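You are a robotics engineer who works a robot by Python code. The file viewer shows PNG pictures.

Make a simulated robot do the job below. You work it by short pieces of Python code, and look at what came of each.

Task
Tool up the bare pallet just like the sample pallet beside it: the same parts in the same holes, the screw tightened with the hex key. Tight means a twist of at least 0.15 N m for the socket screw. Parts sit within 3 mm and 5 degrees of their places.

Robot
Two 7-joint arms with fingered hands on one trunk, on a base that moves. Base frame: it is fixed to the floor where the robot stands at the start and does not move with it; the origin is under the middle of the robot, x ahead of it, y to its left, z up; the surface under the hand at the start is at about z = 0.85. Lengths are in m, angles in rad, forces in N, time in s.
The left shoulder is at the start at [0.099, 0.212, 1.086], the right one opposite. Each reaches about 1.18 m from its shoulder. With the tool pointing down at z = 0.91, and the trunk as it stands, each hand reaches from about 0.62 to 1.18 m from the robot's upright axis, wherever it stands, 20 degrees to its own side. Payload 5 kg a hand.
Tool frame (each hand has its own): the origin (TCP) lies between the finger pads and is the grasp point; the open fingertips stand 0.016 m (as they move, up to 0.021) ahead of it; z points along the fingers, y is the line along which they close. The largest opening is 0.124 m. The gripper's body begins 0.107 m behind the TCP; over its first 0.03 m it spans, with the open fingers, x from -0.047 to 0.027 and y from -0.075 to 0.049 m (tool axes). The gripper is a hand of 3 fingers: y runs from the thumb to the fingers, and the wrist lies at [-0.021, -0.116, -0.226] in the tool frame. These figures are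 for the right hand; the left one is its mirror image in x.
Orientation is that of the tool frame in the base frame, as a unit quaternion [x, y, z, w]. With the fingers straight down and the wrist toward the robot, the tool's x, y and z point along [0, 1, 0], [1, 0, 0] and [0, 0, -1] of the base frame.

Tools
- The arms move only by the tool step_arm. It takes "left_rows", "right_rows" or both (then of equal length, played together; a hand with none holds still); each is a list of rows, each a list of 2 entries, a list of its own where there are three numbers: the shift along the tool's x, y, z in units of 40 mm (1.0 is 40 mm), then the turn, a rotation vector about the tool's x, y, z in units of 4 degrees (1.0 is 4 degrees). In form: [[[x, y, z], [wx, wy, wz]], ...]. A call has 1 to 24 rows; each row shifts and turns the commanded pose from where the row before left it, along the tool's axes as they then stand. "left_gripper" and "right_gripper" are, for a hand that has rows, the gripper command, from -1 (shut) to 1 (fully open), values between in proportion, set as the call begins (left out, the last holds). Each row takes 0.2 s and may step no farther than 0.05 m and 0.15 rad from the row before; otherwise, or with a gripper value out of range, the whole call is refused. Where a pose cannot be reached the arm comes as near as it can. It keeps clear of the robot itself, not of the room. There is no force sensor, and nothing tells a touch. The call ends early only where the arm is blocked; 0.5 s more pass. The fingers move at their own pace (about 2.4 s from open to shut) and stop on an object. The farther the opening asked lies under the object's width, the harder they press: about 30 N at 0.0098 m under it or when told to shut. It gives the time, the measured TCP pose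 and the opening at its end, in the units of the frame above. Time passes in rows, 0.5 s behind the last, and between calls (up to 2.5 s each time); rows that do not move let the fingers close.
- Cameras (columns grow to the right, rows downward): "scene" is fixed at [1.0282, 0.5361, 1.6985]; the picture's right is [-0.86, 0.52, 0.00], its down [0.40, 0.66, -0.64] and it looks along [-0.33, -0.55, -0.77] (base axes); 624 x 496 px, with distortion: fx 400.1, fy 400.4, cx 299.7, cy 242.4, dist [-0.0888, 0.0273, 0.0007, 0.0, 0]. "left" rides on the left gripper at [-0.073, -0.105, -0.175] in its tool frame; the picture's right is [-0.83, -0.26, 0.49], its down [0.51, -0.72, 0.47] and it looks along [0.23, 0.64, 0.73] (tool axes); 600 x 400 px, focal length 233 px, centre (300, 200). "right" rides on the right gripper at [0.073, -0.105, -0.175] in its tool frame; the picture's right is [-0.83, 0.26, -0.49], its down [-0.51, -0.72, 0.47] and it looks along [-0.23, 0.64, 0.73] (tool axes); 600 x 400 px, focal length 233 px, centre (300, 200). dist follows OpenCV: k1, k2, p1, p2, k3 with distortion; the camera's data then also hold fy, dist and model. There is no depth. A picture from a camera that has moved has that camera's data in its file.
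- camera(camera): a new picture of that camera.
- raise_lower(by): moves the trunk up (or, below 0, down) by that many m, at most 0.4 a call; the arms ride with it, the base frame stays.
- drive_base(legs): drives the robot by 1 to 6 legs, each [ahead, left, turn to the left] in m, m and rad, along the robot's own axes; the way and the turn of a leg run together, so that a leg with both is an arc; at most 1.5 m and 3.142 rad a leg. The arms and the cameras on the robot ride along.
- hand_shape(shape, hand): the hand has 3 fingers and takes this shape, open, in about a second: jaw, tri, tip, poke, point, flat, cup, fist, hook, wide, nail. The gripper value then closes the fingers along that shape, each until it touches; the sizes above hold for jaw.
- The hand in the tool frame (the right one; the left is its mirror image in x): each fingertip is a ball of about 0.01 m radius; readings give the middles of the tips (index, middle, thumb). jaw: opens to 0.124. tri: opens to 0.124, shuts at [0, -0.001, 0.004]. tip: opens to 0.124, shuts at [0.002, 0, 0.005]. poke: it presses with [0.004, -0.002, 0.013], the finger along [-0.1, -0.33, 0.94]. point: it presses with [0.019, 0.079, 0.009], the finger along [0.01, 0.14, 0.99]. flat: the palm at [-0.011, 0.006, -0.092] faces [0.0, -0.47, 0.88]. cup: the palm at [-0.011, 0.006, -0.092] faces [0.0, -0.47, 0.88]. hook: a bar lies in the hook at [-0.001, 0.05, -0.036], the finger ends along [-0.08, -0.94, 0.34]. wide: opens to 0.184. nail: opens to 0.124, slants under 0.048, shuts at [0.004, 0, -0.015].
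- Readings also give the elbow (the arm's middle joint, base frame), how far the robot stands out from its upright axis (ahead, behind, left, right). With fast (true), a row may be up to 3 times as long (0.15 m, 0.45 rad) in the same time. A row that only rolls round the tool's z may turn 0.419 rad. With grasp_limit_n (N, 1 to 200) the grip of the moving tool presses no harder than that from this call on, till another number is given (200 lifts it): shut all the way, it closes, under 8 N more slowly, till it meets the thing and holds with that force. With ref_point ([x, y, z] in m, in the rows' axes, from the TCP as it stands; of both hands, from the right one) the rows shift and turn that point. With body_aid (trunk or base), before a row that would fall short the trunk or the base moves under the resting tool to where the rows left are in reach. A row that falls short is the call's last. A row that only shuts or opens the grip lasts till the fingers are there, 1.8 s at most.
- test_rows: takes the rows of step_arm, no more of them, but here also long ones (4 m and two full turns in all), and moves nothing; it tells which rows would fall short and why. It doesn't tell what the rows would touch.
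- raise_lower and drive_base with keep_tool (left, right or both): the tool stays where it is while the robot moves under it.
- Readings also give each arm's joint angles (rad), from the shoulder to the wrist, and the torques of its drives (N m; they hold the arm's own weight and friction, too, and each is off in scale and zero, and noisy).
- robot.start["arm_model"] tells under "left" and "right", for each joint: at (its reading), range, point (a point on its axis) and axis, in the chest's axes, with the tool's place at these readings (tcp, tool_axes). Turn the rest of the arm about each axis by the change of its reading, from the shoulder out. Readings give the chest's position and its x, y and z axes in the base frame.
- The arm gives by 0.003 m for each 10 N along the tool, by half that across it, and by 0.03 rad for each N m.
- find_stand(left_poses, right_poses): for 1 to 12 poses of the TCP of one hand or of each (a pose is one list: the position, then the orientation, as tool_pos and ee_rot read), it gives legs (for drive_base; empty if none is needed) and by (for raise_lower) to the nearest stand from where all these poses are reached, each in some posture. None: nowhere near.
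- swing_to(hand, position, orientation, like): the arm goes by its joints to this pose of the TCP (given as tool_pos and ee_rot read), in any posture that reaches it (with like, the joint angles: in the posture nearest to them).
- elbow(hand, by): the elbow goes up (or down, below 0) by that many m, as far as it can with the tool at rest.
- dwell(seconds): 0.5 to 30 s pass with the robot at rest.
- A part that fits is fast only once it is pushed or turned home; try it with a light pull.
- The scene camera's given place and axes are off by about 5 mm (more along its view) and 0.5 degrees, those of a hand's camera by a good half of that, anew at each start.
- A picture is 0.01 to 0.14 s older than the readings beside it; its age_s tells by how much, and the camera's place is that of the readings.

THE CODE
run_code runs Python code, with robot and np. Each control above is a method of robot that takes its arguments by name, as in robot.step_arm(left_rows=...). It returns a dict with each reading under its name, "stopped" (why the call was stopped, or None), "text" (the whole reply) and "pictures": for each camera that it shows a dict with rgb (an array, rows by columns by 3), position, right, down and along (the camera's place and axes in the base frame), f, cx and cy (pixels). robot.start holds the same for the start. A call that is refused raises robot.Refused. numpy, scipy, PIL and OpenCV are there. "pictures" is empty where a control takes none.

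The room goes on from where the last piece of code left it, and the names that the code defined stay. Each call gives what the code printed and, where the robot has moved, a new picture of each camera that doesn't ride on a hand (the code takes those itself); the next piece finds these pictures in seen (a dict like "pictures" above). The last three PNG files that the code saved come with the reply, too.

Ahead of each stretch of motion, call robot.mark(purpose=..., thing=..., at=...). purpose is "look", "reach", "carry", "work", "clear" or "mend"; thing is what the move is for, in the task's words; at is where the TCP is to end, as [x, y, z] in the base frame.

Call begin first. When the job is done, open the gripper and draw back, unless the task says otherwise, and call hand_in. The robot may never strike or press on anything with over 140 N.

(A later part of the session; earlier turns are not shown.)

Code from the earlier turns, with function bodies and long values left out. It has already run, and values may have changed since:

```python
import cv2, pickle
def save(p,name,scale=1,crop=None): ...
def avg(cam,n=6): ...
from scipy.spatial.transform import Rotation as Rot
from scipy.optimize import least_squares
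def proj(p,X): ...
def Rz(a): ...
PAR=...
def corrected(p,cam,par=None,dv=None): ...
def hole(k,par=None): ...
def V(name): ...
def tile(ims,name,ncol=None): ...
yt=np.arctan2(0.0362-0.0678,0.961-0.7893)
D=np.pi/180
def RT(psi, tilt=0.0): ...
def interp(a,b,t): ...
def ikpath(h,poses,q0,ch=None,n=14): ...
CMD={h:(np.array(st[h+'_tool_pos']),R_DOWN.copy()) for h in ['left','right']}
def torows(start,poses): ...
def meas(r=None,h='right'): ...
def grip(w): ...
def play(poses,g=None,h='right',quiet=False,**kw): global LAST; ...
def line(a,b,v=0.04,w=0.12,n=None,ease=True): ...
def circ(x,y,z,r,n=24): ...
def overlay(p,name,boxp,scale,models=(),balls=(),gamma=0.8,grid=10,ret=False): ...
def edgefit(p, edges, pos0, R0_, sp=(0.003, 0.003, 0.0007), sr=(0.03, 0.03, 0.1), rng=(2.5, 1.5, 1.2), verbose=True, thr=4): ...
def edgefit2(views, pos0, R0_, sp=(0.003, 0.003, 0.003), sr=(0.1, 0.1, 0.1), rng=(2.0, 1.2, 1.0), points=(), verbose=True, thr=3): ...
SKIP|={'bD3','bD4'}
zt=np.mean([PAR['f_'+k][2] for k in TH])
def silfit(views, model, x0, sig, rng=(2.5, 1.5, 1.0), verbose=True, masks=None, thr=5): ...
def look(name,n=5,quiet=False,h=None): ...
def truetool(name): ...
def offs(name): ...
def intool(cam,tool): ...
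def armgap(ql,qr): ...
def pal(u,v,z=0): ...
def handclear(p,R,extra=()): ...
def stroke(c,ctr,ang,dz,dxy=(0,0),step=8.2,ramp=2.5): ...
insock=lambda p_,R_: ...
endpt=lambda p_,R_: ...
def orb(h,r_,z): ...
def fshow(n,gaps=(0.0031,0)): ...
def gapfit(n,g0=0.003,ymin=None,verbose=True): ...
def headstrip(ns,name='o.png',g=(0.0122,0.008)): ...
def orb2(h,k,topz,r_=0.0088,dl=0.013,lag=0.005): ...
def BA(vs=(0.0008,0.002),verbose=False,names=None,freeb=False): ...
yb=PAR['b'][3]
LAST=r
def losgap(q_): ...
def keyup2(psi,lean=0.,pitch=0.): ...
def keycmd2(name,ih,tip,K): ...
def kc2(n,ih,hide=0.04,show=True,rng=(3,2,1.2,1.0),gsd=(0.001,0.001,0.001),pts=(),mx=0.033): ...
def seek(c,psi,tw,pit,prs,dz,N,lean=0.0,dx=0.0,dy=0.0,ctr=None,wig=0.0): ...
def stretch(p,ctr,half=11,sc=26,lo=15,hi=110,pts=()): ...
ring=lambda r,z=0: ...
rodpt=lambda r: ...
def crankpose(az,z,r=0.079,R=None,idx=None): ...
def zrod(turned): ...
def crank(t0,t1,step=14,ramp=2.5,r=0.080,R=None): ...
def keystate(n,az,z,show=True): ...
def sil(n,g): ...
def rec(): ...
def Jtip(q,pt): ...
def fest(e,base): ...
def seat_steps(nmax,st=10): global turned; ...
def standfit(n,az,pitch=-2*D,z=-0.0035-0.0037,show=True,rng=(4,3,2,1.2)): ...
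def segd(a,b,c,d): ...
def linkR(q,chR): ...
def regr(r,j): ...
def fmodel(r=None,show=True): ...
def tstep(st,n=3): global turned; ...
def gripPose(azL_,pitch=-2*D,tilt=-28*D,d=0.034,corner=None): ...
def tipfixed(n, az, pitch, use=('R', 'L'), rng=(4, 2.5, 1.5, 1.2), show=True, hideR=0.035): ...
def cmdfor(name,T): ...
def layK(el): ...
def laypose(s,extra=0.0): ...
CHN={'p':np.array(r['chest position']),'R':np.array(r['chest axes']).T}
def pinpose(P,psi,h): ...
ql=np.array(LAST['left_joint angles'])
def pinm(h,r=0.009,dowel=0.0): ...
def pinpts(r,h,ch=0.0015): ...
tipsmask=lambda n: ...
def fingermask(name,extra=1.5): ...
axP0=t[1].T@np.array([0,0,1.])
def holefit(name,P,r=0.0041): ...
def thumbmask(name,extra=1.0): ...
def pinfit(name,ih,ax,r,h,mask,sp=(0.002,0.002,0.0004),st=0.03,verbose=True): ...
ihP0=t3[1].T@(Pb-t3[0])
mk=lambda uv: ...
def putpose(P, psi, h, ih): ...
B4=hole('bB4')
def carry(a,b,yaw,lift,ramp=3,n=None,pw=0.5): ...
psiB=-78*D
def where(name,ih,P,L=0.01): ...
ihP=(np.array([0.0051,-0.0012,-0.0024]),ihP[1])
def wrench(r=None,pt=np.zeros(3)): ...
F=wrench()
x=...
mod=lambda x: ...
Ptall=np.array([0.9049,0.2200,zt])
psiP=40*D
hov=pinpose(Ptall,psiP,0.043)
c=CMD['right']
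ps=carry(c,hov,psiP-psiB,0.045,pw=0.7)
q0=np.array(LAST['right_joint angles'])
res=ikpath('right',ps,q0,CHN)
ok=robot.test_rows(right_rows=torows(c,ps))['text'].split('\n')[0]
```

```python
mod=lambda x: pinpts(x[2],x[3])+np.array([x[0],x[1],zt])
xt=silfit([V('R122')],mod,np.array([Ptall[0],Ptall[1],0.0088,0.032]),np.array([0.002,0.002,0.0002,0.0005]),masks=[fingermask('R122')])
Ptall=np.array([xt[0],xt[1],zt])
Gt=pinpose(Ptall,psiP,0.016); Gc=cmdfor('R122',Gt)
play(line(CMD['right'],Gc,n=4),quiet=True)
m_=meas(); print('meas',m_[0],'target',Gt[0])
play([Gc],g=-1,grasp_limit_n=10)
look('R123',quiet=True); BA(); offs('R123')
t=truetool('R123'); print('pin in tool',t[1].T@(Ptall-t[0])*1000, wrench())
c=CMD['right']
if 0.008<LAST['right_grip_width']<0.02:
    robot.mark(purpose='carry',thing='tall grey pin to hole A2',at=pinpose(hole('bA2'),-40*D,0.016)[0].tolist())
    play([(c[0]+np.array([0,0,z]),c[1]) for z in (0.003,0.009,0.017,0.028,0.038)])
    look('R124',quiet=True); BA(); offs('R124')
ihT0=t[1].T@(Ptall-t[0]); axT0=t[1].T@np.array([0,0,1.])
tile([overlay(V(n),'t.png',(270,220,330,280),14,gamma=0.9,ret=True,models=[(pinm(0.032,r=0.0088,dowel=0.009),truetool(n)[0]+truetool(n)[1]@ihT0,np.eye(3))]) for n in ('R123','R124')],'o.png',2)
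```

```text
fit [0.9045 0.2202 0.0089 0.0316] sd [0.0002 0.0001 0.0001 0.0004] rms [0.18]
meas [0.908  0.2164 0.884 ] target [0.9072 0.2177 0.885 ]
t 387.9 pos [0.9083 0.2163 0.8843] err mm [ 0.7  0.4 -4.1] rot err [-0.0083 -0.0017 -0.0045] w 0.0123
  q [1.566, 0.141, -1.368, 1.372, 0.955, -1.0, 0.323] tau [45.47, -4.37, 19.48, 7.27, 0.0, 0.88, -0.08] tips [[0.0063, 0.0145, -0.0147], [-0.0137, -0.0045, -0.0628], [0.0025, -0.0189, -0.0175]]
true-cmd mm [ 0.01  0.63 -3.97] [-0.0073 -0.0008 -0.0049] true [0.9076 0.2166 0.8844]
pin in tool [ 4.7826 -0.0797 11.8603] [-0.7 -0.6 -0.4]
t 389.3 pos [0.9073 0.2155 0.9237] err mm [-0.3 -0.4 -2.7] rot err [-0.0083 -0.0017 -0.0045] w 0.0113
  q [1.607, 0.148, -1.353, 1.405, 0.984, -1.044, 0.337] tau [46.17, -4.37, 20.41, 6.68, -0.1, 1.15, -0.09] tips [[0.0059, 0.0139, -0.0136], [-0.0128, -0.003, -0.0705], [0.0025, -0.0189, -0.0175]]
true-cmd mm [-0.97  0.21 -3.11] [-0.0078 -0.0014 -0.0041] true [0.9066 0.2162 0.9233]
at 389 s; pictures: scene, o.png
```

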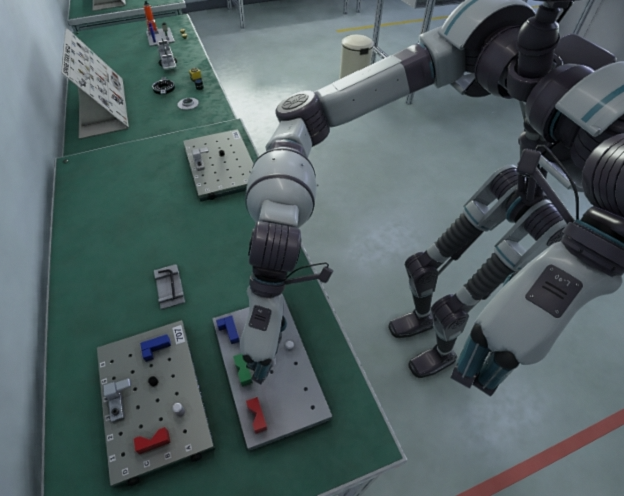

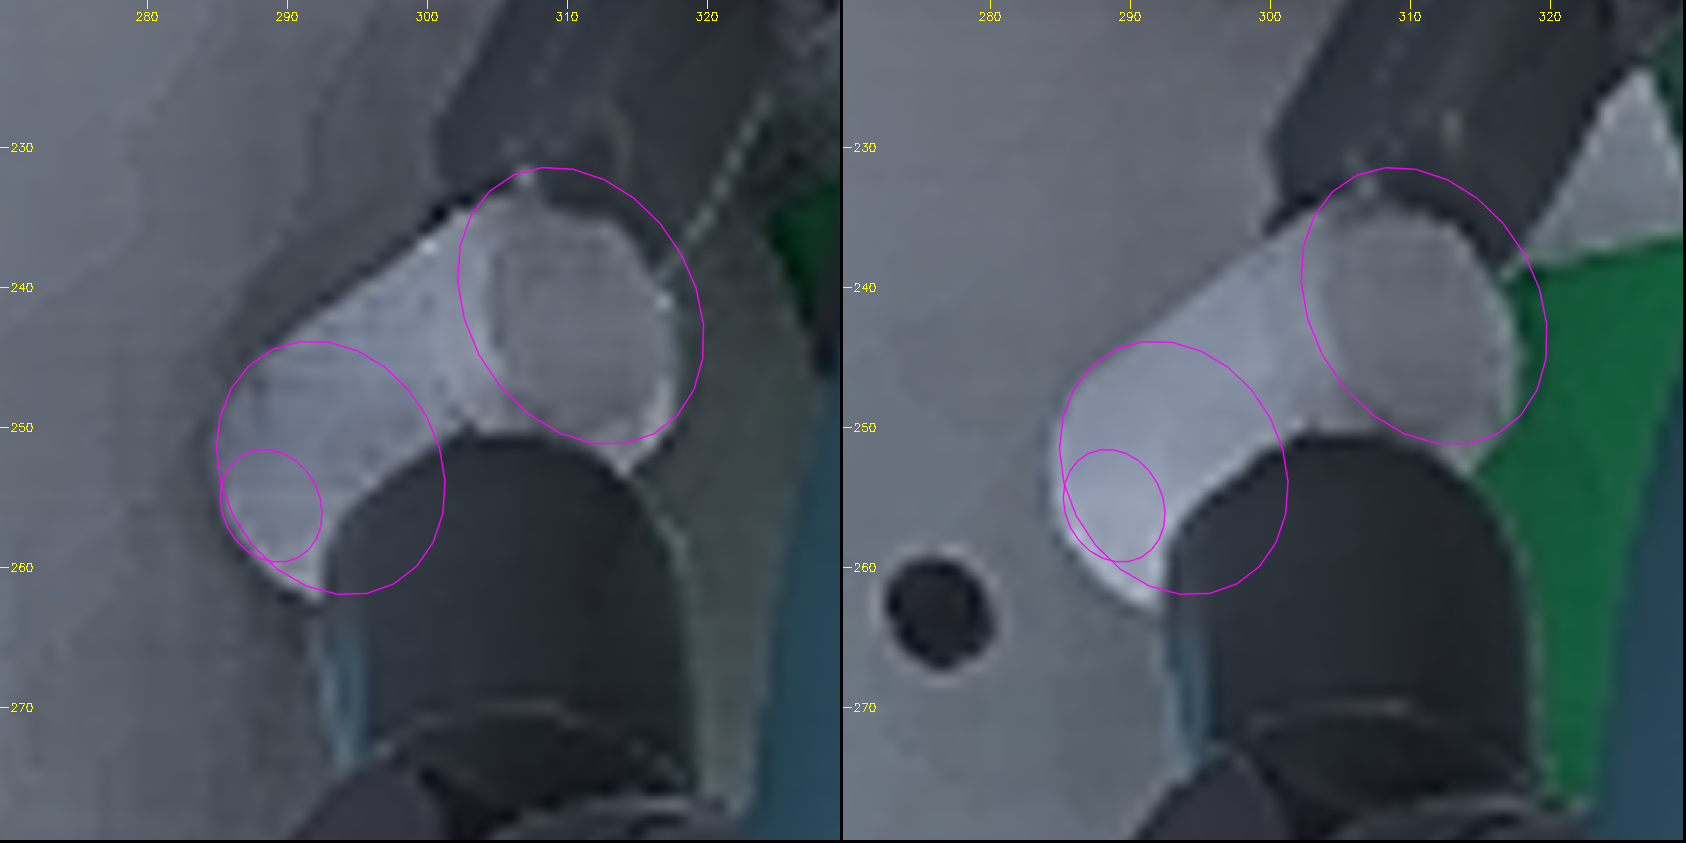

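```python
xh=holefit('R124',Ptall); print('hole',xh,Ptall)
mk2=lambda uv: thumbmask('R124')(uv)&~((uv[:,0]>300.5)&(uv[:,0]<318)&(uv[:,1]<239))
def pinfit(name,ih,ax,r,h,mask,sp=(0.002,0.002,0.0004),st=0.03,verbose=False,piv=0.006):
    t=truetool(name); cam=intool(V(name),t)
    R0_=Rot.align_vectors([ax],[[0,0,-1.]])[0].as_matrix()@np.diag([1.,-1,-1])
    def pose(x): 
        R=Rot.from_rotvec([x[3],x[4],0]).as_matrix()@R0_; mid=ih+R0_[:,2]*piv+x[:3]; return mid-R[:,2]*piv,R
    def mod(x):
        p,R=pose(x); return pinpts(r,h)@R.T+p
    x=silfit([cam],mod,np.zeros(5),np.array(list(sp)+[st,st]),masks=[mask],verbose=verbose)
    p,R=pose(x); print('base',(p*1000).round(2),'axis',R[:,2].round(3),'dowel tip',((p-R[:,2]*0.009)*1000).round(2)); return p,R
t3=truetool('R123'); ihT0=t3[1].T@(np.array([xh[0],xh[1],zt])-t3[0]); print(ihT0*1000)
f3=pinfit('R123',ihT0,axT0,0.0089,0.0316,mk2,piv=0.02,verbose=True); f4=pinfit('R124',ihT0,axT0,0.0089,0.0316,mk2,piv=0.02,verbose=True)
ihT=f4
A2=hole('bA2'); psiA=-30*D
hov=putpose(A2,psiA,0.016,ihT); c=CMD['right']
ps=carry(c,hov,psiA-psiP,0.04,pw=0.6)
low=[(p[0]+p[1]@(ihT[0]-ihT[1][:,2]*0.01)).round(3).tolist() for p in ps]; print(len(ps),low[:8],low[-5:])
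ok=robot.test_rows(right_rows=torows(c,ps))['text'].split('\n')[0]; print(ok,min(handclear(*p)[0] for p in ps))
```

```text
hole [0.9043 0.2202 0.0043] [0.9045 0.2202 0.8726]
[ 4.9544 -0.2417 11.8595]
 fit [ 0.     -0.0009  0.     -0.0364 -0.0214] sd [0.0002 0.0003 0.0004 0.0134 0.0094] rms [0.2]
base [ 4.53 -0.45 11.88] axis [ 0.02  -0.033 -0.999] dowel tip [ 4.35 -0.16 20.87]
 fit [ 0.0002 -0.0015  0.     -0.0142 -0.0147] sd [0.0002 0.0003 0.0004 0.0121 0.0081] rms [0.15]
base [ 4.82 -1.41 11.89] axis [ 0.013 -0.011 -1.   ] dowel tip [ 4.7  -1.32 20.89]
21 [[0.902, 0.215, 0.91], [0.898, 0.204, 0.916], [0.891, 0.184, 0.922], [0.881, 0.156, 0.927], [0.869, 0.124, 0.931], [0.856, 0.088, 0.933], [0.842, 0.049, 0.935], [0.827, 0.008, 0.935]] [[0.696, -0.36, 0.91], [0.686, -0.388, 0.904], [0.678, -0.409, 0.896], [0.674, -0.419, 0.89], [0.673, -0.423, 0.884]]
every row is in reach 0.0317
at 389 s; pictures: scene
```

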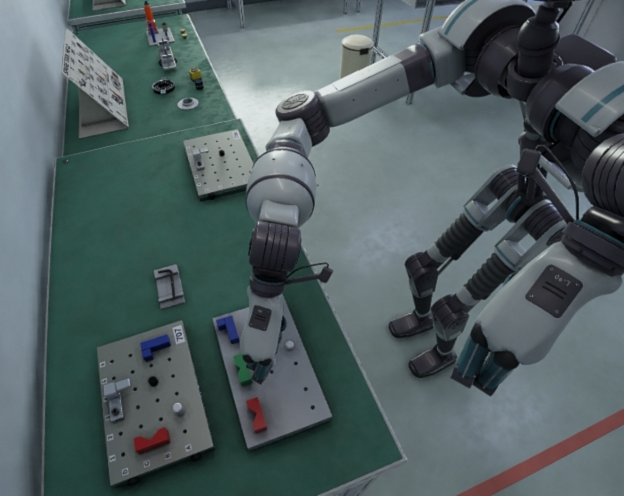

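```python
play(ps,quiet=True)
look('R125'); BA(); offs('R125')
f5=pinfit('R125',ihT0,axT0,0.0089,0.0316,mk2,piv=0.02,verbose=True)
where('R125',f5,A2,0.009); t=truetool('R125')
overlay(V('R125'),'o.png',(260,220,330,285),13,gamma=0.9,models=[(pinm(0.0316,r=0.0089,dowel=0.009),t[0]+t[1]@f5[0],t[1]@f5[1]),(circ(0,0,0,0.004),A2,np.eye(3))])
```

```text
R125 8 bA1 bA2 bB1 bB2 bC1 bC2 bD1 bD2 r 0.0039
true-cmd mm [ 0.43 -0.15 -1.02] [-0.0021 -0.     -0.0015] true [ 0.6724 -0.4285  0.9045]
 fit [ 0.0006 -0.0025  0.0001 -0.0603 -0.0214] sd [0.0003 0.0005 0.0004 0.0239 0.0116] rms [0.39]
base [ 5.1  -1.5  11.92] axis [ 0.02  -0.057 -0.998] dowel tip [ 4.92 -0.99 20.9 ]
tip-hole (mm) [ 0.83 -0.17  5.95] base [ 0.5   0.11 14.94] axis [-0.037  0.031  0.999]
at 394 s; pictures: scene, o.png
```

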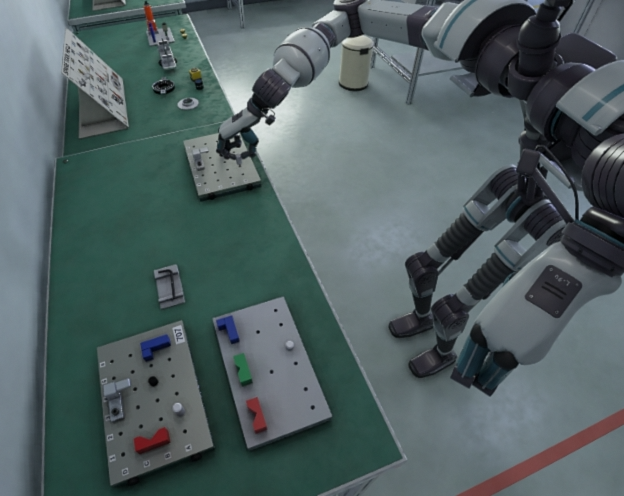

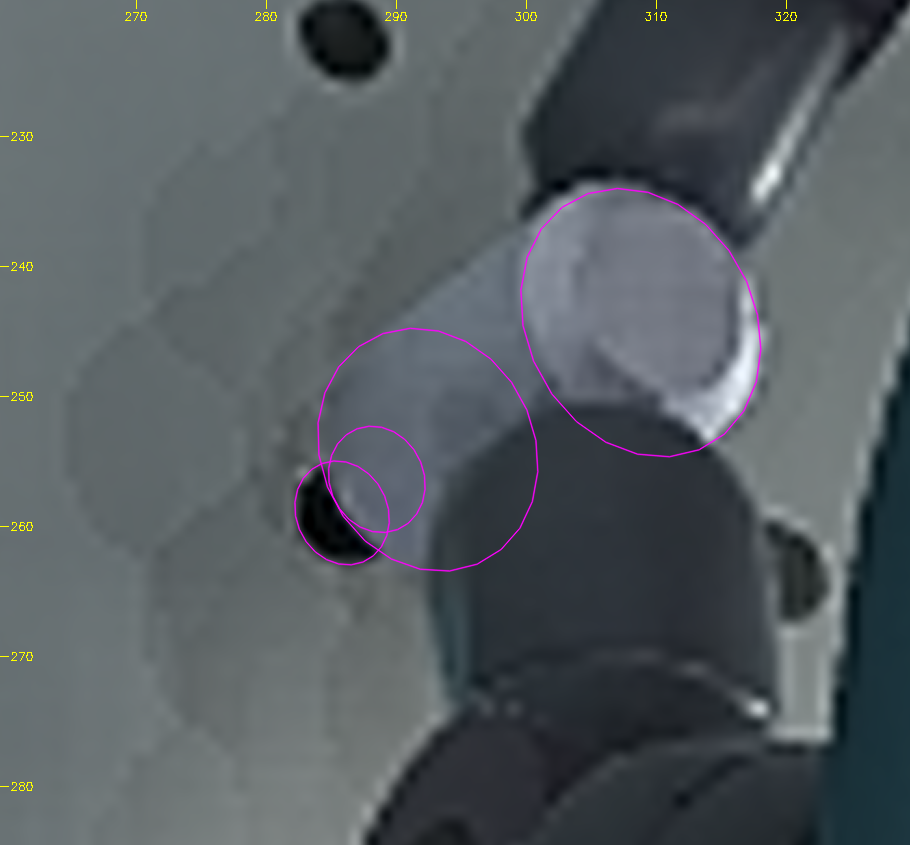

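```python
def stepto(name,T,fr=(0.35,0.7,1.0)):
    Gc=cmdfor(name,T); c=CMD['right']; ps=[]
    for i,s in enumerate(fr):
        l=min(1,s/fr[min(1,len(fr)-1)]*1.0) if i else min(1,0.8)
        p,R=interp(c,Gc,l); ps.append((np.r_[p[:2],c[0][2]+(Gc[0][2]-c[0][2])*s],R))
    play(ps,quiet=True); return wrench()
F=stepto('R125',putpose(A2,psiA,0.0055,ihT),(0.25,0.55,0.8,1.0)); print('F',F)
look('R126',quiet=True); BA(); offs('R126'); where('R126',ihT,A2,0.009)
t=truetool('R126')
overlay(V('R126'),'o.png',(260,220,330,285),13,gamma=0.9,models=[(pinm(0.0316,r=0.0089),t[0]+t[1]@ihT[0],t[1]@ihT[1]),(circ(0,0,0,0.004),A2,np.eye(3))])
```

```text
F [ 1.  -0.3 -1. ]
true-cmd mm [ 0.86 -0.73  0.09] [-0.0049 -0.0006 -0.0037] true [ 0.6724 -0.429   0.8961]
tip-hole (mm) [ 0.45 -0.64 -2.4 ] base [ 0.45 -0.62  6.6 ] axis [-0.001  0.003  1.   ]
at 395 s; pictures: scene, o.png
```

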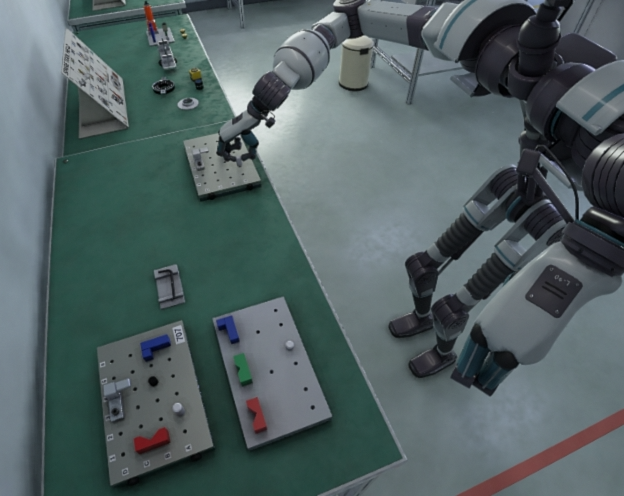

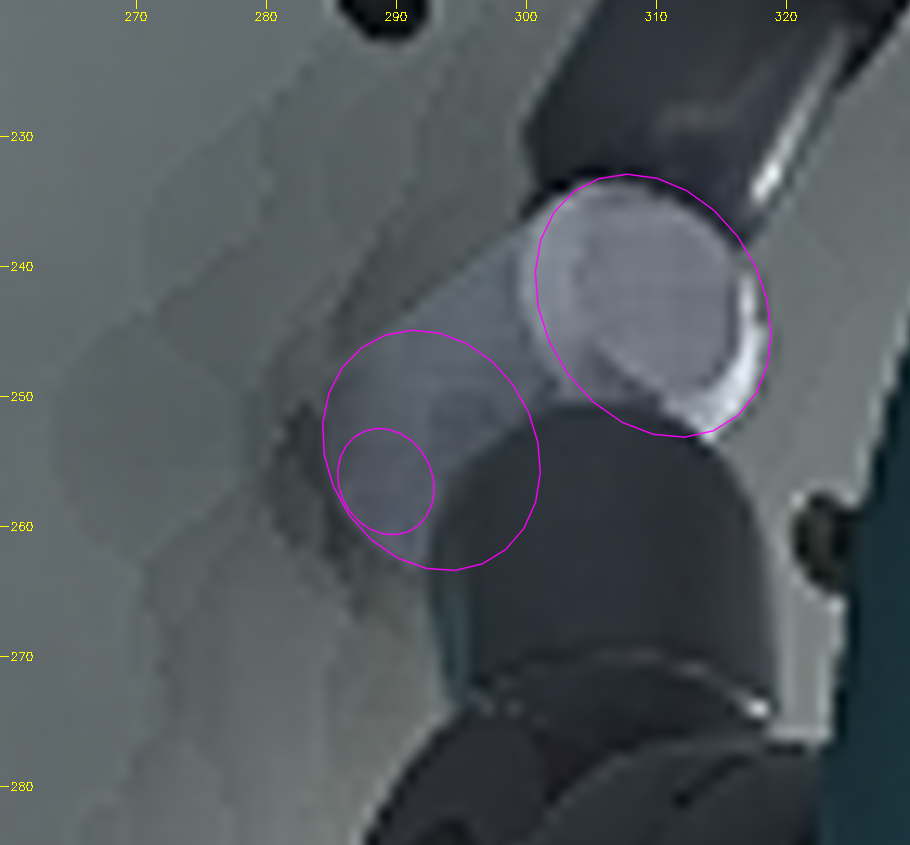

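```python
robot.mark(purpose='work',thing='tall grey pin: push home in A2',at=putpose(A2,psiA,0,ihT)[0].tolist())
F=stepto('R126',putpose(A2,psiA,0.0018,ihT),(0.25,0.6,1.0)); print('F',F)
if F[2]>-4:
    c=CMD['right']; play([(c[0]+[0,0,z],c[1]) for z in (-0.0018,-0.0034,-0.0042)],quiet=True); print('F',wrench())
look('R127',quiet=True); BA(); offs('R127'); where('R127',ihT,A2,0.009)
t=truetool('R127')
overlay(V('R127'),'o.png',(260,220,330,285),13,gamma=0.9,models=[(pinm(0.0316,r=0.0089),A2,np.eye(3))])
```

```text
F [ 0.4  0.3 -0.8]
F [ 0.1  0.8 -3. ]
true-cmd mm [ 1.31 -0.98  0.4 ] [-0.0105 -0.0035 -0.0068] true [ 0.6724 -0.4286  0.8874]
tip-hole (mm) [  0.52  -0.37 -11.12] base [ 0.49 -0.32 -2.12] axis [-0.003  0.006  1.   ]
at 397 s; pictures: scene, o.png
```

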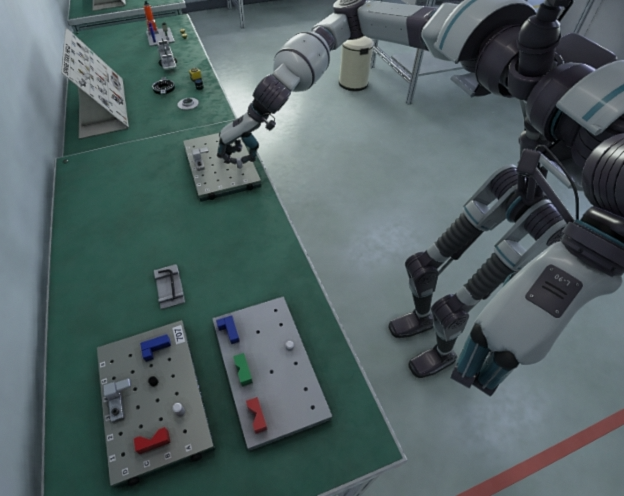

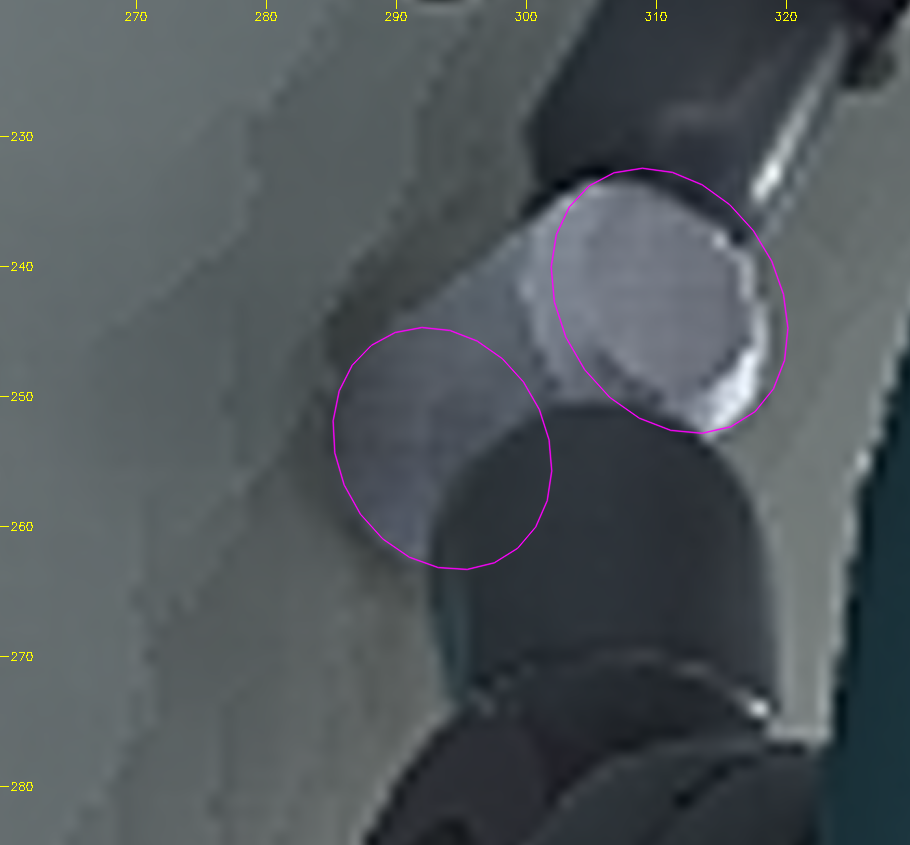

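```python
c=CMD['right']
robot.mark(purpose='clear',thing='tall grey pin',at=(c[0]+[0,0,0.065]).tolist())
play([(c[0]+[0,0,z],c[1]) for z in (0.0012,0.002,0.008,0.024,0.045,0.06,0.067)],g=grip(0.032),quiet=True)
SKIP.add('bA2')
look('R128',quiet=True); BA(); offs('R128')
ims=[overlay(V('R128'),'t.png',(235,225,315,300),8,models=[(pinm(0.0316,r=0.0089),A2,np.eye(3))],gamma=0.9,ret=True)]
ims.append(overlay(V('R112'),'t.png',(225,58,300,128),9,gamma=0.6,ret=True))
ims.append(overlay(V('R122'),'t.png',(272,150,342,220),9,gamma=0.6,ret=True))
tile(ims,'o.png',3)
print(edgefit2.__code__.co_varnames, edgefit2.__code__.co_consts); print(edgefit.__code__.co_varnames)
```

```text
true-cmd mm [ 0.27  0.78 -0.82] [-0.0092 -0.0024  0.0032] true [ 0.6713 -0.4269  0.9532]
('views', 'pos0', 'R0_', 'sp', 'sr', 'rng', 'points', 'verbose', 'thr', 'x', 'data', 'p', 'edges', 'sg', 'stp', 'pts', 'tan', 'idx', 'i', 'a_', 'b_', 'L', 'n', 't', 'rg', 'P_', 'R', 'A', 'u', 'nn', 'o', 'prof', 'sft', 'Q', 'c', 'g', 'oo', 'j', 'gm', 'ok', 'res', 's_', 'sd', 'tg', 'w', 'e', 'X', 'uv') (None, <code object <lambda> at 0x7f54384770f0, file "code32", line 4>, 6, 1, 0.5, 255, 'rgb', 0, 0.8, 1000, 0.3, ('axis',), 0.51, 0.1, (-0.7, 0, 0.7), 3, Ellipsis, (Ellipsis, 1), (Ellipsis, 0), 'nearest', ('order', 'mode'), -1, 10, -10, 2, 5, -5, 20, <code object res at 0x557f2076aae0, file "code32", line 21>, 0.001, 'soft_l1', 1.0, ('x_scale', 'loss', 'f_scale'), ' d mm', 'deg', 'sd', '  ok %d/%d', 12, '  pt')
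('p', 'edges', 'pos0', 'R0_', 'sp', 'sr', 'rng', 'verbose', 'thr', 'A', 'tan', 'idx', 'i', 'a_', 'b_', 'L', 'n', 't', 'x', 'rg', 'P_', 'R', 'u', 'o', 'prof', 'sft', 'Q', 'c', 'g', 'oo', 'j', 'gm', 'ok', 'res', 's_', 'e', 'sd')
at 399 s; pictures: scene
```

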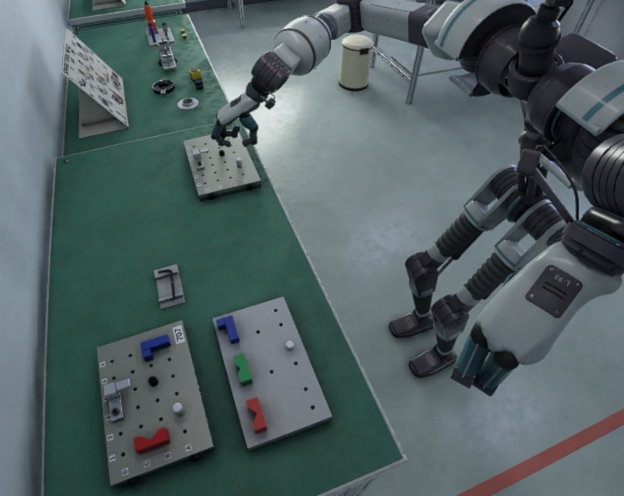

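```python
tile(ims,'o.png',2)
```

```text
at 399 s; pictures: o.png
```

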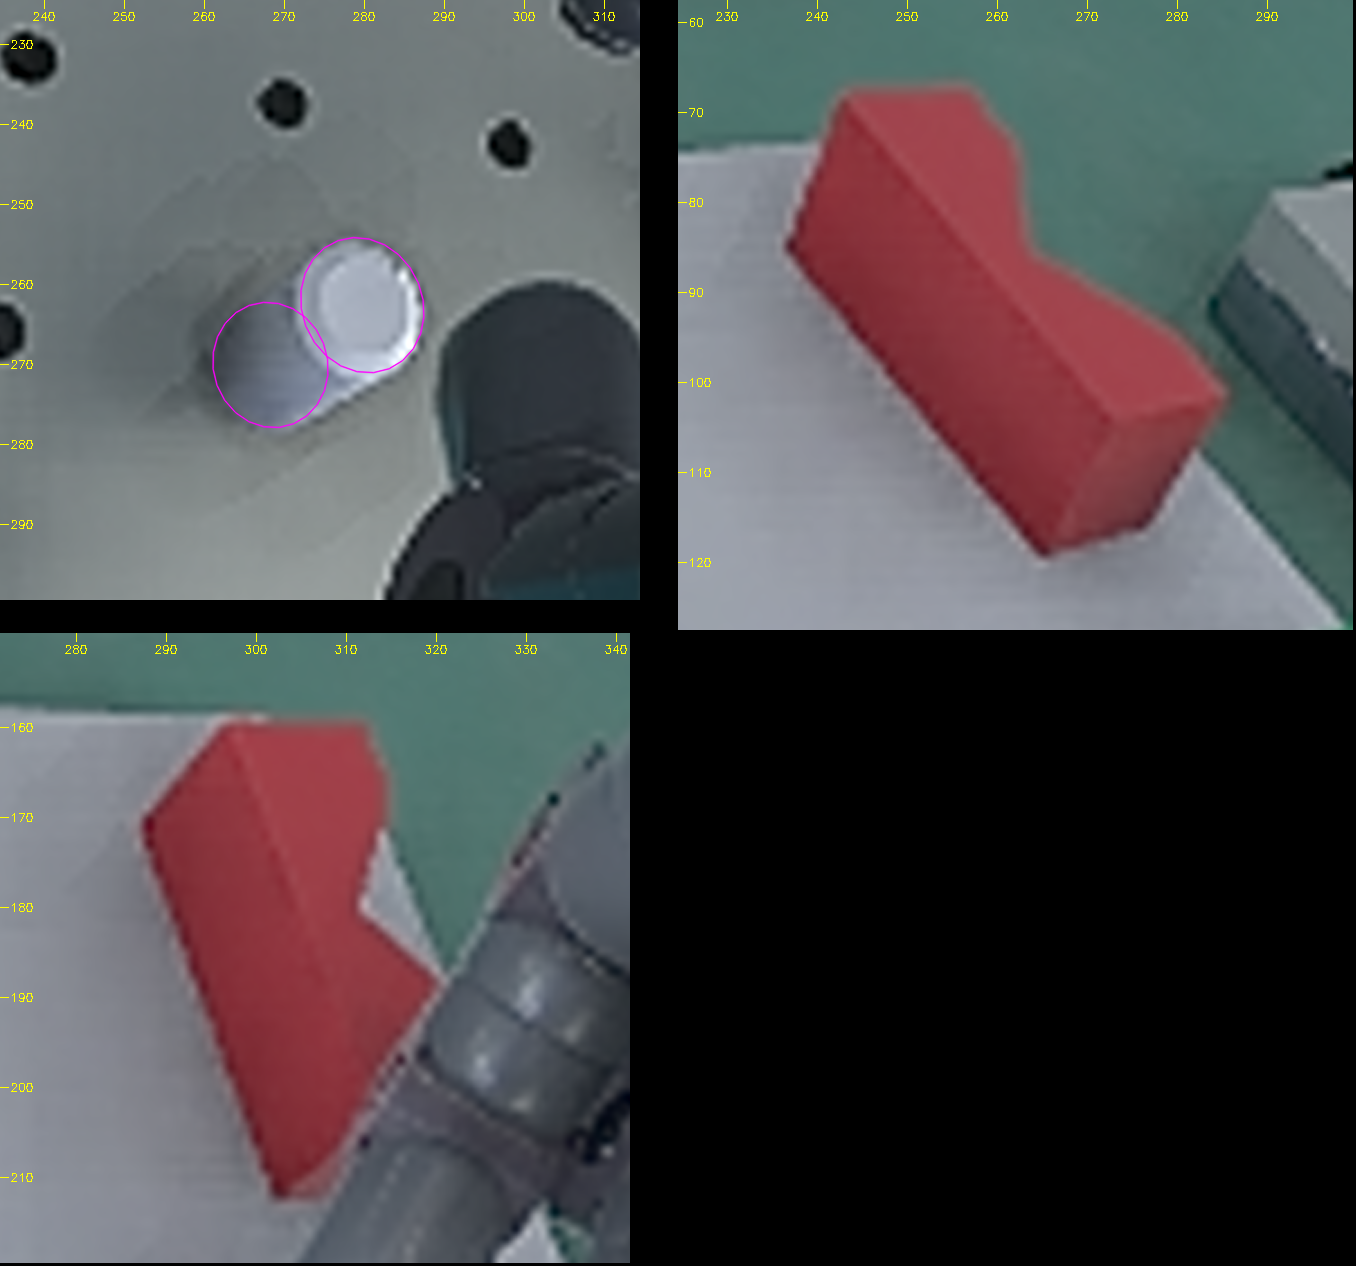

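```python
def vpoly(d):
    L,W,Hh,nw,nd=d
    return np.array([(-W/2,L/2),(W/2,L/2),(W/2,nw),(W/2-nd,0),(W/2,-nw),(W/2,-L/2),(-W/2,-L/2)]),Hh   # x: toward the notch, y: along
def prism(poly,h):
    n=len(poly); b=np.c_[poly,np.zeros(n)]; t=np.c_[poly,np.full(n,h)]
    return [(b[i],b[(i+1)%n]) for i in range(n)]+[(t[i],t[(i+1)%n]) for i in range(n)]+[(b[i],t[i]) for i in range(n)]
obs=[('R112',0,1,(243,67.5)),('R112',1,1,(257.5,66.5)),('R112',2,1,(262.3,73.3)),('R112',3,1,(263.8,85)),('R112',4,1,(279.8,94)),('R112',5,1,(285.8,101.3)),('R112',6,1,(273.3,104)),('R112',6,0,(265.3,119.7)),('R112',0,0,(236.3,85)),('R112',5,0,(277,116)),
     ('R122',0,1,(297.5,159.3)),('R122',1,1,(312.3,159.3)),('R122',2,1,(314.8,166)),('R122',3,1,(311.3,180)),('R122',0,0,(287,170.5)),('R122',6,0,(302.2,212.5))]
def fun(x):
    poly,h=vpoly(x[4:]); r=[]
    for v,i,top,uv in obs: r+=list(proj(V(v),x[:3]+Rz(x[3])@np.r_[poly[i],h*top])[0]-uv)
    return np.r_[r,(x[2]-zt)/0.003]
s=least_squares(fun,[0.972,0.291,zt,yt,0.06,0.024,0.024,0.017,0.013],x_scale=0.01); print(s.x.round(4),np.abs(s.fun).max())
def chroma(p,kind):
    im=np.asarray(p['rgb'],float)
    return im[...,0]-(im[...,1]+im[...,2])/2 if kind=='r' else im[...,2]-(im[...,0]+im[...,1])/2
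from scipy.ndimage import map_coordinates
from matplotlib.path import Path as MPath
print('ok')
```

```text
[ 0.9741  0.2888  0.8737 -0.1869  0.0601  0.0237  0.0264  0.0187  0.0143] 0.7878170073938122
Traceback (most recent call last):
  File "code239", line 18, in <module>
    from matplotlib.path import Path as MPath
ModuleNotFoundError: No module named 'matplotlib'
at 399 s; pictures: none, as the robot has not moved
```

```python
VD=np.array([0.060,0.024,0.026,0.0185,0.0142]); VP,VH=vpoly(VD); VW=prism(VP,VH)
zt=0.8738
Vp0=np.array([0.9741,0.2888,zt]); VR0=Rz(-0.186)
def chromafit(views,poly,h,p0,R0_,kind,sp=(0.003,0.003,0.001),sr=(0.01,0.01,0.05),rng=(3,2,1.3),piv=(0,0,0.015),verbose=True):
    # views: (picture, mask); the outline of the prism against other colours
    piv=np.array(piv); E=prism(poly,h); n=len(poly)
    def pose(x):
        R=Rot.from_rotvec(x[3:]).as_matrix()@R0_; return p0+R0_@piv+x[:3]-R@piv,R
    x=np.zeros(6); sg=np.r_[sp,sr]
    A=[];T=[]
    for a,b in E:
        L=np.linalg.norm(b-a)
        for s in np.arange(0.0018,L-0.0015,0.0012): A.append(a+(b-a)*s/L); T.append((b-a)/L)
    A=np.array(A); T=np.array(T)
    for rg in rng:
        p,R=pose(x); data=[]
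        for q,mask in views:
            ss=8; M=np.zeros((q['rgb'].shape[0]*ss,q['rgb'].shape[1]*ss),np.uint8)
            bt=proj(q,np.c_[poly,np.zeros(n)]@R.T+p); tp=proj(q,np.c_[poly,np.full(n,h)]@R.T+p)
            for f in [bt,tp]+[np.array([bt[i],bt[(i+1)%n],tp[(i+1)%n],tp[i]]) for i in range(n)]: cv2.fillPoly(M,[np.round(f*ss).astype(np.int32)],1)
            u=proj(q,A@R.T+p); tg=proj(q,(A+T*0.0005)@R.T+p)-u; tg/=np.linalg.norm(tg,axis=1)[:,None]; nn=np.c_[-tg[:,1],tg[:,0]]
            ins=lambda w: M[np.clip(np.round(w[:,1]*ss).astype(int),0,M.shape[0]-1),np.clip(np.round(w[:,0]*ss).astype(int),0,M.shape[1]-1)]>0
            a1,b1,a2,b2=ins(u+nn*0.5),ins(u-nn*0.5),ins(u+nn*2.5),ins(u-nn*2.5)
            ok=(a1!=b1)&(a1==a2)&(b1==b2); nn[a1]*=-1
            if mask is not None: ok&=mask(u)&mask(u+nn*2)&mask(u-nn*2)
            C=chroma(q,kind); o=np.arange(-rg-1.5,rg+1.51,0.1)
            pr=map_coordinates(C,[u[:,1,None]+nn[:,1,None]*o,u[:,0,None]+nn[:,0,None]*o],order=1,mode='nearest')
            hi=pr[:,:6].mean(1); lo=pr[:,-6:].mean(1); ok&=(hi-lo>14)
            off=o[0]+0.1*(np.clip((pr-lo[:,None])/np.maximum(hi-lo,1)[:,None],0,1).sum(1)-0.5)
            data.append((q,A[ok],nn[ok],(u+nn*off[:,None])[ok]))
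        def fun(x):
            p,R=pose(x); return np.concatenate([((proj(q,a@R.T+p)-t)*nn).sum(1)/0.5 for q,a,nn,t in data]+[x/sg])
        s=least_squares(fun,x,loss='soft_l1',x_scale=sg); x=s.x
    sd_=np.sqrt(np.diag(np.linalg.inv(s.jac.T@s.jac)))
    if verbose: print(' d mm',(x[:3]*1000).round(2),'deg',np.degrees(x[3:]).round(2),'sd',(sd_[:3]*1000).round(2),np.degrees(sd_[3:]).round(2),'n',[len(d[1]) for d in data],'rms %.2f mean %.2f'%(0.5*np.sqrt(np.mean(s.fun[:-6]**2)),0.5*np.mean(s.fun[:-6])))
    return pose(x)
Vp0,VR0=chromafit([(V('R112'),None),(V('R122'),lambda uv:(uv[:,0]-320.5)*0.83+(uv[:,1]-188)*0.55<-2)],VP,VH,Vp0,VR0,'r',sr=(0.001,0.001,0.05)); print(Vp0,np.arctan2(VR0[1,0],VR0[0,0]))
VR0=Rz(np.arctan2(VR0[1,0],VR0[0,0])); Vp0[2]=zt
def blockgrip(p,R,loc,tilt=0.0):
    Rt=R@RT(0,tilt); return (p+R@np.array(loc)-Rt@np.array([0,-0.0005,0.005]),Rt)
Vput=(pal(60,0,0),Rz(yb-np.pi/2)); print(Vput[0],(hole('bB1')+hole('bC1'))/2)
q0=np.array(LAST['right_joint angles']); CHN={'p':np.array(LAST['chest position']),'R':np.array(LAST['chest axes']).T}
for tl in (0,-6,-12):
    G1=blockgrip(Vp0,VR0,(-0.0012,0,0.018),tl*D); G2=blockgrip(*Vput,(-0.0012,0,0.018),tl*D)
    h1=(G1[0]+[0,0,0.04],G1[1])
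    r1=ikpath('right',carry(CMD['right'],h1,19*D,0.02)+[G1],q0,CHN); r2=ikpath('right',carry(h1,G2,-90*D,0.04),r1[-1][0],CHN)
    print(tl,r1[-1][0].round(2),'%.4f'%r1[-1][1],armgap(ql,r1[-1][0]).round(3),r2[-1][0].round(2),'%.4f'%max(r[1] for r in r2),min(r[0][5] for r in r2).round(2))
```

```text
d mm [-0.42 -0.08  0.07] deg [-0.01  0.    0.  ] sd [0.29 0.16 0.24] [0.06 0.06 0.24] n [170, 117] rms 0.11 mean 0.04
[0.9737 0.2887 0.8739] -0.18597112948568353
[ 59.6341 -11.5409   0.8777] [ 0.7395 -0.3951  0.8777]
0 [ 1.67 -0.2  -1.5   1.02  0.64 -1.31  1.28] 0.0000 0.166 [ 1.3   0.35 -1.57  0.44  2.02 -0.59  3.  ] 59.7713 -0.98
-6 [ 1.69 -0.22 -1.49  0.92  0.77 -1.3   1.2 ] 0.0000 0.171 [ 1.57  0.25 -1.6   0.33  2.35 -1.01  1.31] 59.6845 -1.07
-12 [ 1.72 -0.27 -1.49  0.81  0.9  -1.3   1.11] 0.0000 0.181 [ 1.59  0.25 -1.67  0.33  2.16 -1.12  1.05] 59.7373 -1.12
at 399 s; pictures: none, as the robot has not moved
```

```python
Vput=((hole('bB1')+hole('bC1'))/2,Rz(yb-np.pi/2))
for tl in (0,-6,-12):
    G1=blockgrip(Vp0,VR0,(-0.0012,0,0.018),tl*D); G2=blockgrip(*Vput,(-0.0012,0,0.018),tl*D)
    h1=(G1[0]+[0,0,0.04],G1[1])
    r1=ikpath('right',carry(CMD['right'],h1,19*D,0.02)+[G1],q0,CHN); r2=ikpath('right',carry(h1,G2,-90*D,0.04),r1[-1][0],CHN)
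    print(tl,r2[-1][0].round(2),'%.4f'%max(r[1] for r in r2),min(r[0][5] for r in r2).round(2))
    ps=carry(CMD['right'],h1,19*D,0.02,n=8)+[G1]+carry(h1,G2,-90*D,0.04,n=14)
    print('  ',robot.test_rows(right_rows=torows(CMD['right'],ps))['text'].split('\n')[0][:250])
# the sample's V block against the model
Vs=((hole('sB1')+hole('sC1'))/2,Rz(PAR['s'][3]-np.pi/2))
q=corrected(avg('scene',4),'scene')
ims=[]
for p in (V('R4'),V('R112'),q):
    uv=proj(p,Vs[0]+[0,0,0.013])[0].astype(int); ims.append(overlay(p,'t.png',(uv[0]-28,uv[1]-25,uv[0]+28,uv[1]+25),10,models=[(VW,*Vs)],ret=True))
tile(ims,'o.png',3)
```

```text
0 [ 1.82  0.88 -1.71  1.71  1.01 -1.82  2.39] 0.0000 -1.88
   every row is in reach
-6 [ 1.81  0.92 -1.68  1.71  1.06 -1.75  2.36] 0.0000 -1.8
   every row is in reach
-12 [ 1.8   0.96 -1.64  1.7   1.12 -1.68  2.32] 0.0000 -1.73
   every row is in reach
at 399 s; pictures: scene, o.png
```

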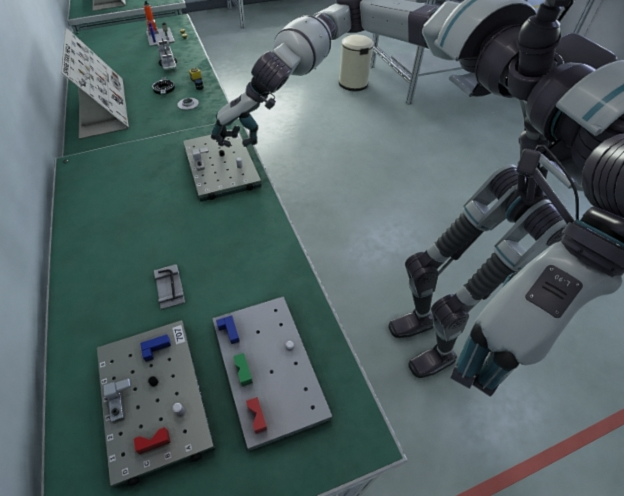

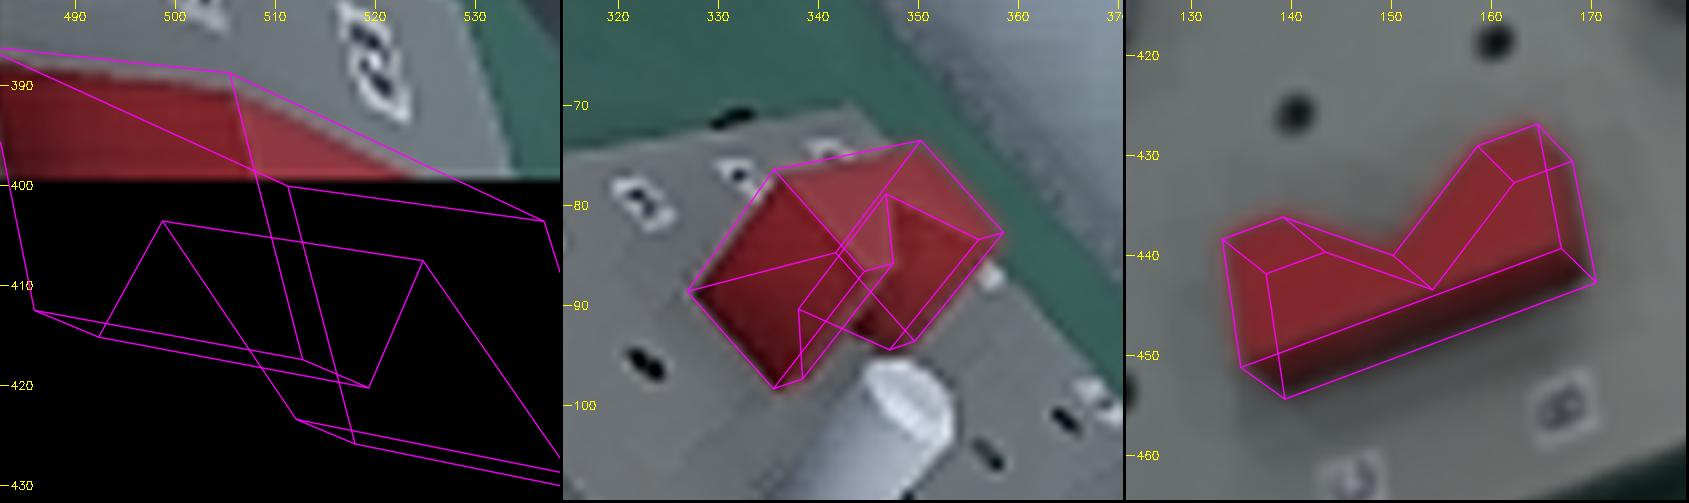

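```python
G1=blockgrip(Vp0,VR0,(-0.0012,0,0.018)); hov=(G1[0]+[0,0,0.034],G1[1])
robot.mark(purpose='reach',thing='red V block',at=G1[0].tolist())
LAST=robot.hand_shape(shape='tri',hand='right'); print(LAST['stopped'],LAST['right_fingertips'],meas()[0],CMD['right'][0])
c=CMD['right']; ps=carry(c,hov,-0.186-psiA,0.035,pw=0.7); print(len(ps),[np.round(p[0],3).tolist() for p in ps[-7:]])
play(ps,g=grip(0.040),grasp_limit_n=16)
look('R129'); BA(); offs('R129')
t=truetool('R129'); tips=np.array(LAST['right_fingertips'])
overlay(V('R129'),'o.png',(230,190,370,310),9,models=[(VW,Vp0,VR0)],gamma=0.7)
```

```text
None [[0.0111, 0.0663, 0.0059], [-0.012, 0.0668, 0.0052], [0.0007, -0.0706, 0.0033]] [ 0.6727 -0.4274  0.9542] [ 0.6711 -0.4276  0.954 ]
23 [[0.919, 0.161, 0.961], [0.934, 0.196, 0.957], [0.947, 0.227, 0.951], [0.958, 0.254, 0.946], [0.967, 0.274, 0.939], [0.971, 0.285, 0.934], [0.973, 0.289, 0.931]]
t 404.9 pos [0.973  0.288  0.9275] err mm [ 0.  -0.8 -3.3] rot err [-0.0054  0.0033  0.0018] w 0.0411
  q [1.707, -0.19, -1.478, 1.045, 0.663, -1.346, 1.267] tau [46.06, -5.79, 17.33, 5.19, -1.03, 0.53, 0.03] tips [[0.0118, 0.0287, 0.0048], [-0.0116, 0.0301, 0.0054], [-0.0003, -0.0305, 0.0027]]
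R129 1 tC1 r 0.0041
true-cmd mm [-0.54 -0.   -3.14] [-0.0042  0.0025  0.0015] true [0.9725 0.2888 0.9277]
at 405 s; pictures: scene, o.png
```

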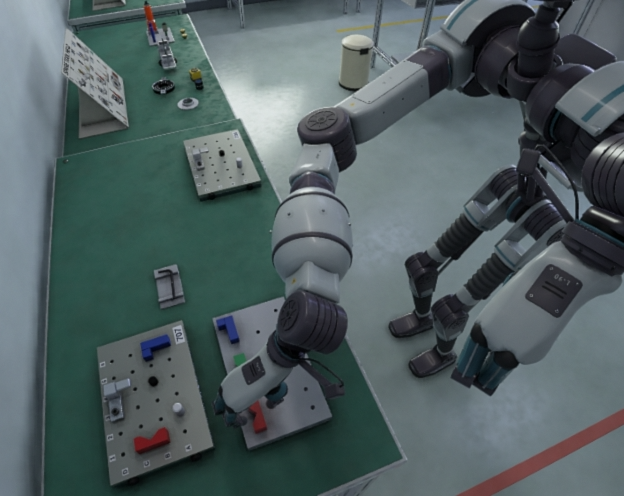

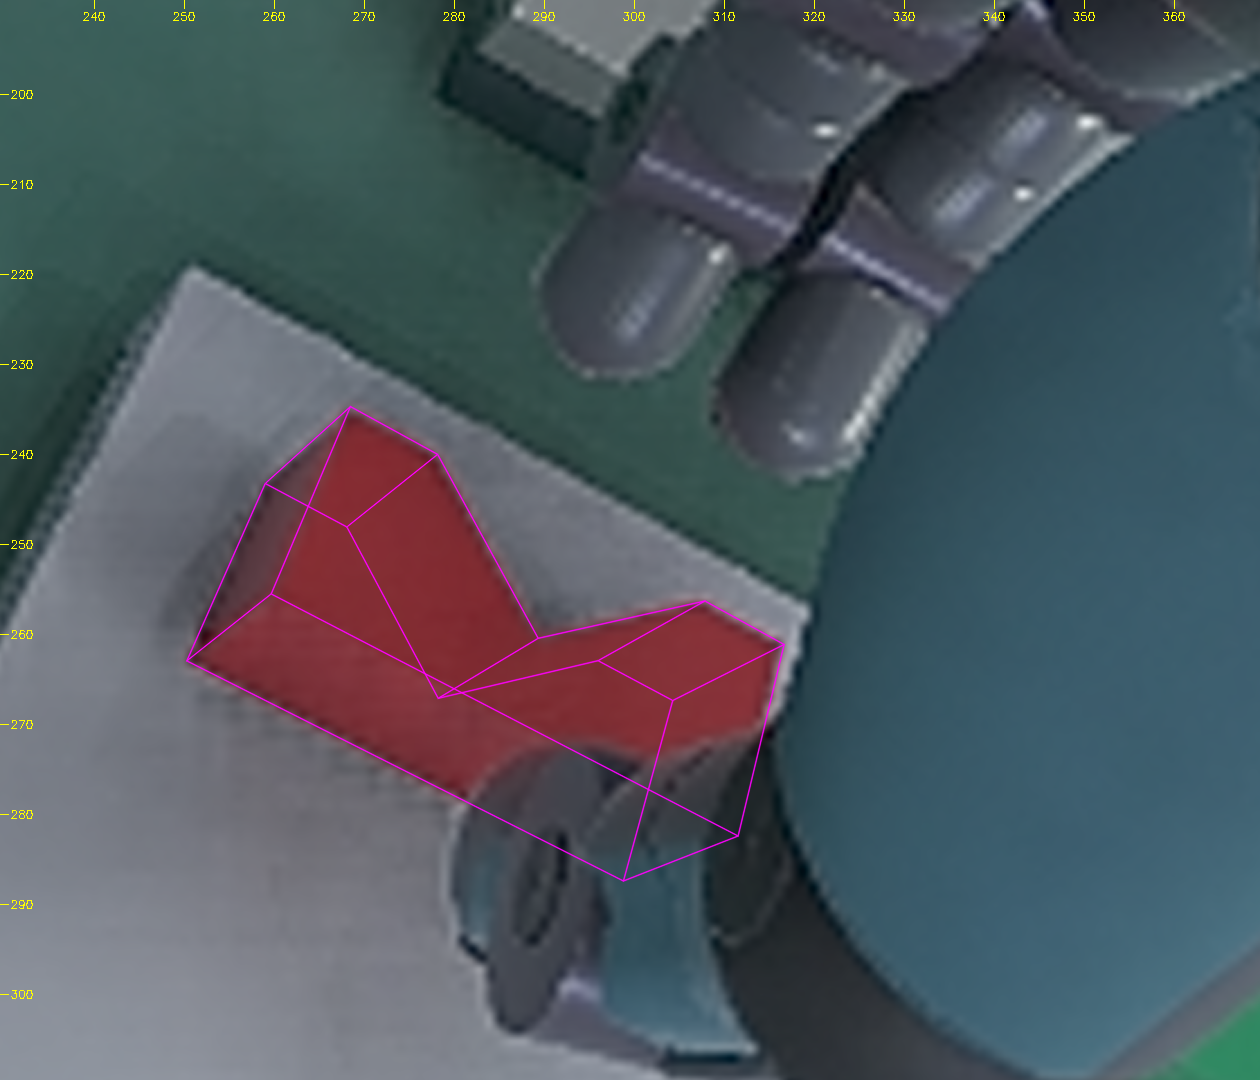

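```python
def polymask(pts):
    P=np.array(pts,np.float32)
    return lambda uv: np.array([cv2.pointPolygonTest(P,(float(a),float(b)),False)<0 for a,b in np.atleast_2d(uv)])
Vp1,VR1=chromafit([(V('R129'),polymask([(279,279),(288,270),(316,268),(330,300),(279,310)]))],VP,VH,Vp0,VR0,'r',sp=(0.003,0.003,0.0003),sr=(0.001,0.001,0.05))
G1=blockgrip(Vp1,VR1,(-0.0012,0,0.018)); Gc=cmdfor('R129',G1); Gc=(Gc[0]+[0,0,0.0004],Gc[1])
play(line(CMD['right'],Gc,n=5),quiet=True)
m_=meas(); print('meas',m_[0],'target',G1[0],wrench())
play([Gc],g=-1,grasp_limit_n=16)
look('R130',quiet=True); BA(); offs('R130'); print(wrench())
overlay(V('R130'),'o.png',(250,190,370,300),10,models=[(VW,Vp1,VR1)],gamma=0.7)
```

```text
d mm [ 0.65 -1.23 -1.79] deg [-0.    0.01  0.59] sd [0.26 0.25 0.62] [0.06 0.06 0.27] n [120] rms 0.25 mean 0.05
meas [0.974  0.2869 0.8949] target [0.9736 0.2876 0.895 ] [0.  0.1 1.2]
t 407.8 pos [0.9739 0.2873 0.8947] err mm [-0.3 -0.3 -3.9] rot err [-0.0013  0.0021  0.0059] w 0.0196
  q [1.667, -0.19, -1.489, 1.021, 0.632, -1.299, 1.267] tau [46.56, -6.91, 17.08, 5.92, -1.14, 0.57, 0.02] tips [[0.012, 0.0174, 0.0041], [-0.0119, 0.0165, 0.0055], [-0.0004, -0.0205, 0.0026]]
true-cmd mm [ 0.31 -0.24 -4.31] [-0.0019  0.0015  0.0049] true [0.9745 0.2874 0.8942]
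[0.2 0.  1.1]
at 408 s; pictures: scene, o.png
```

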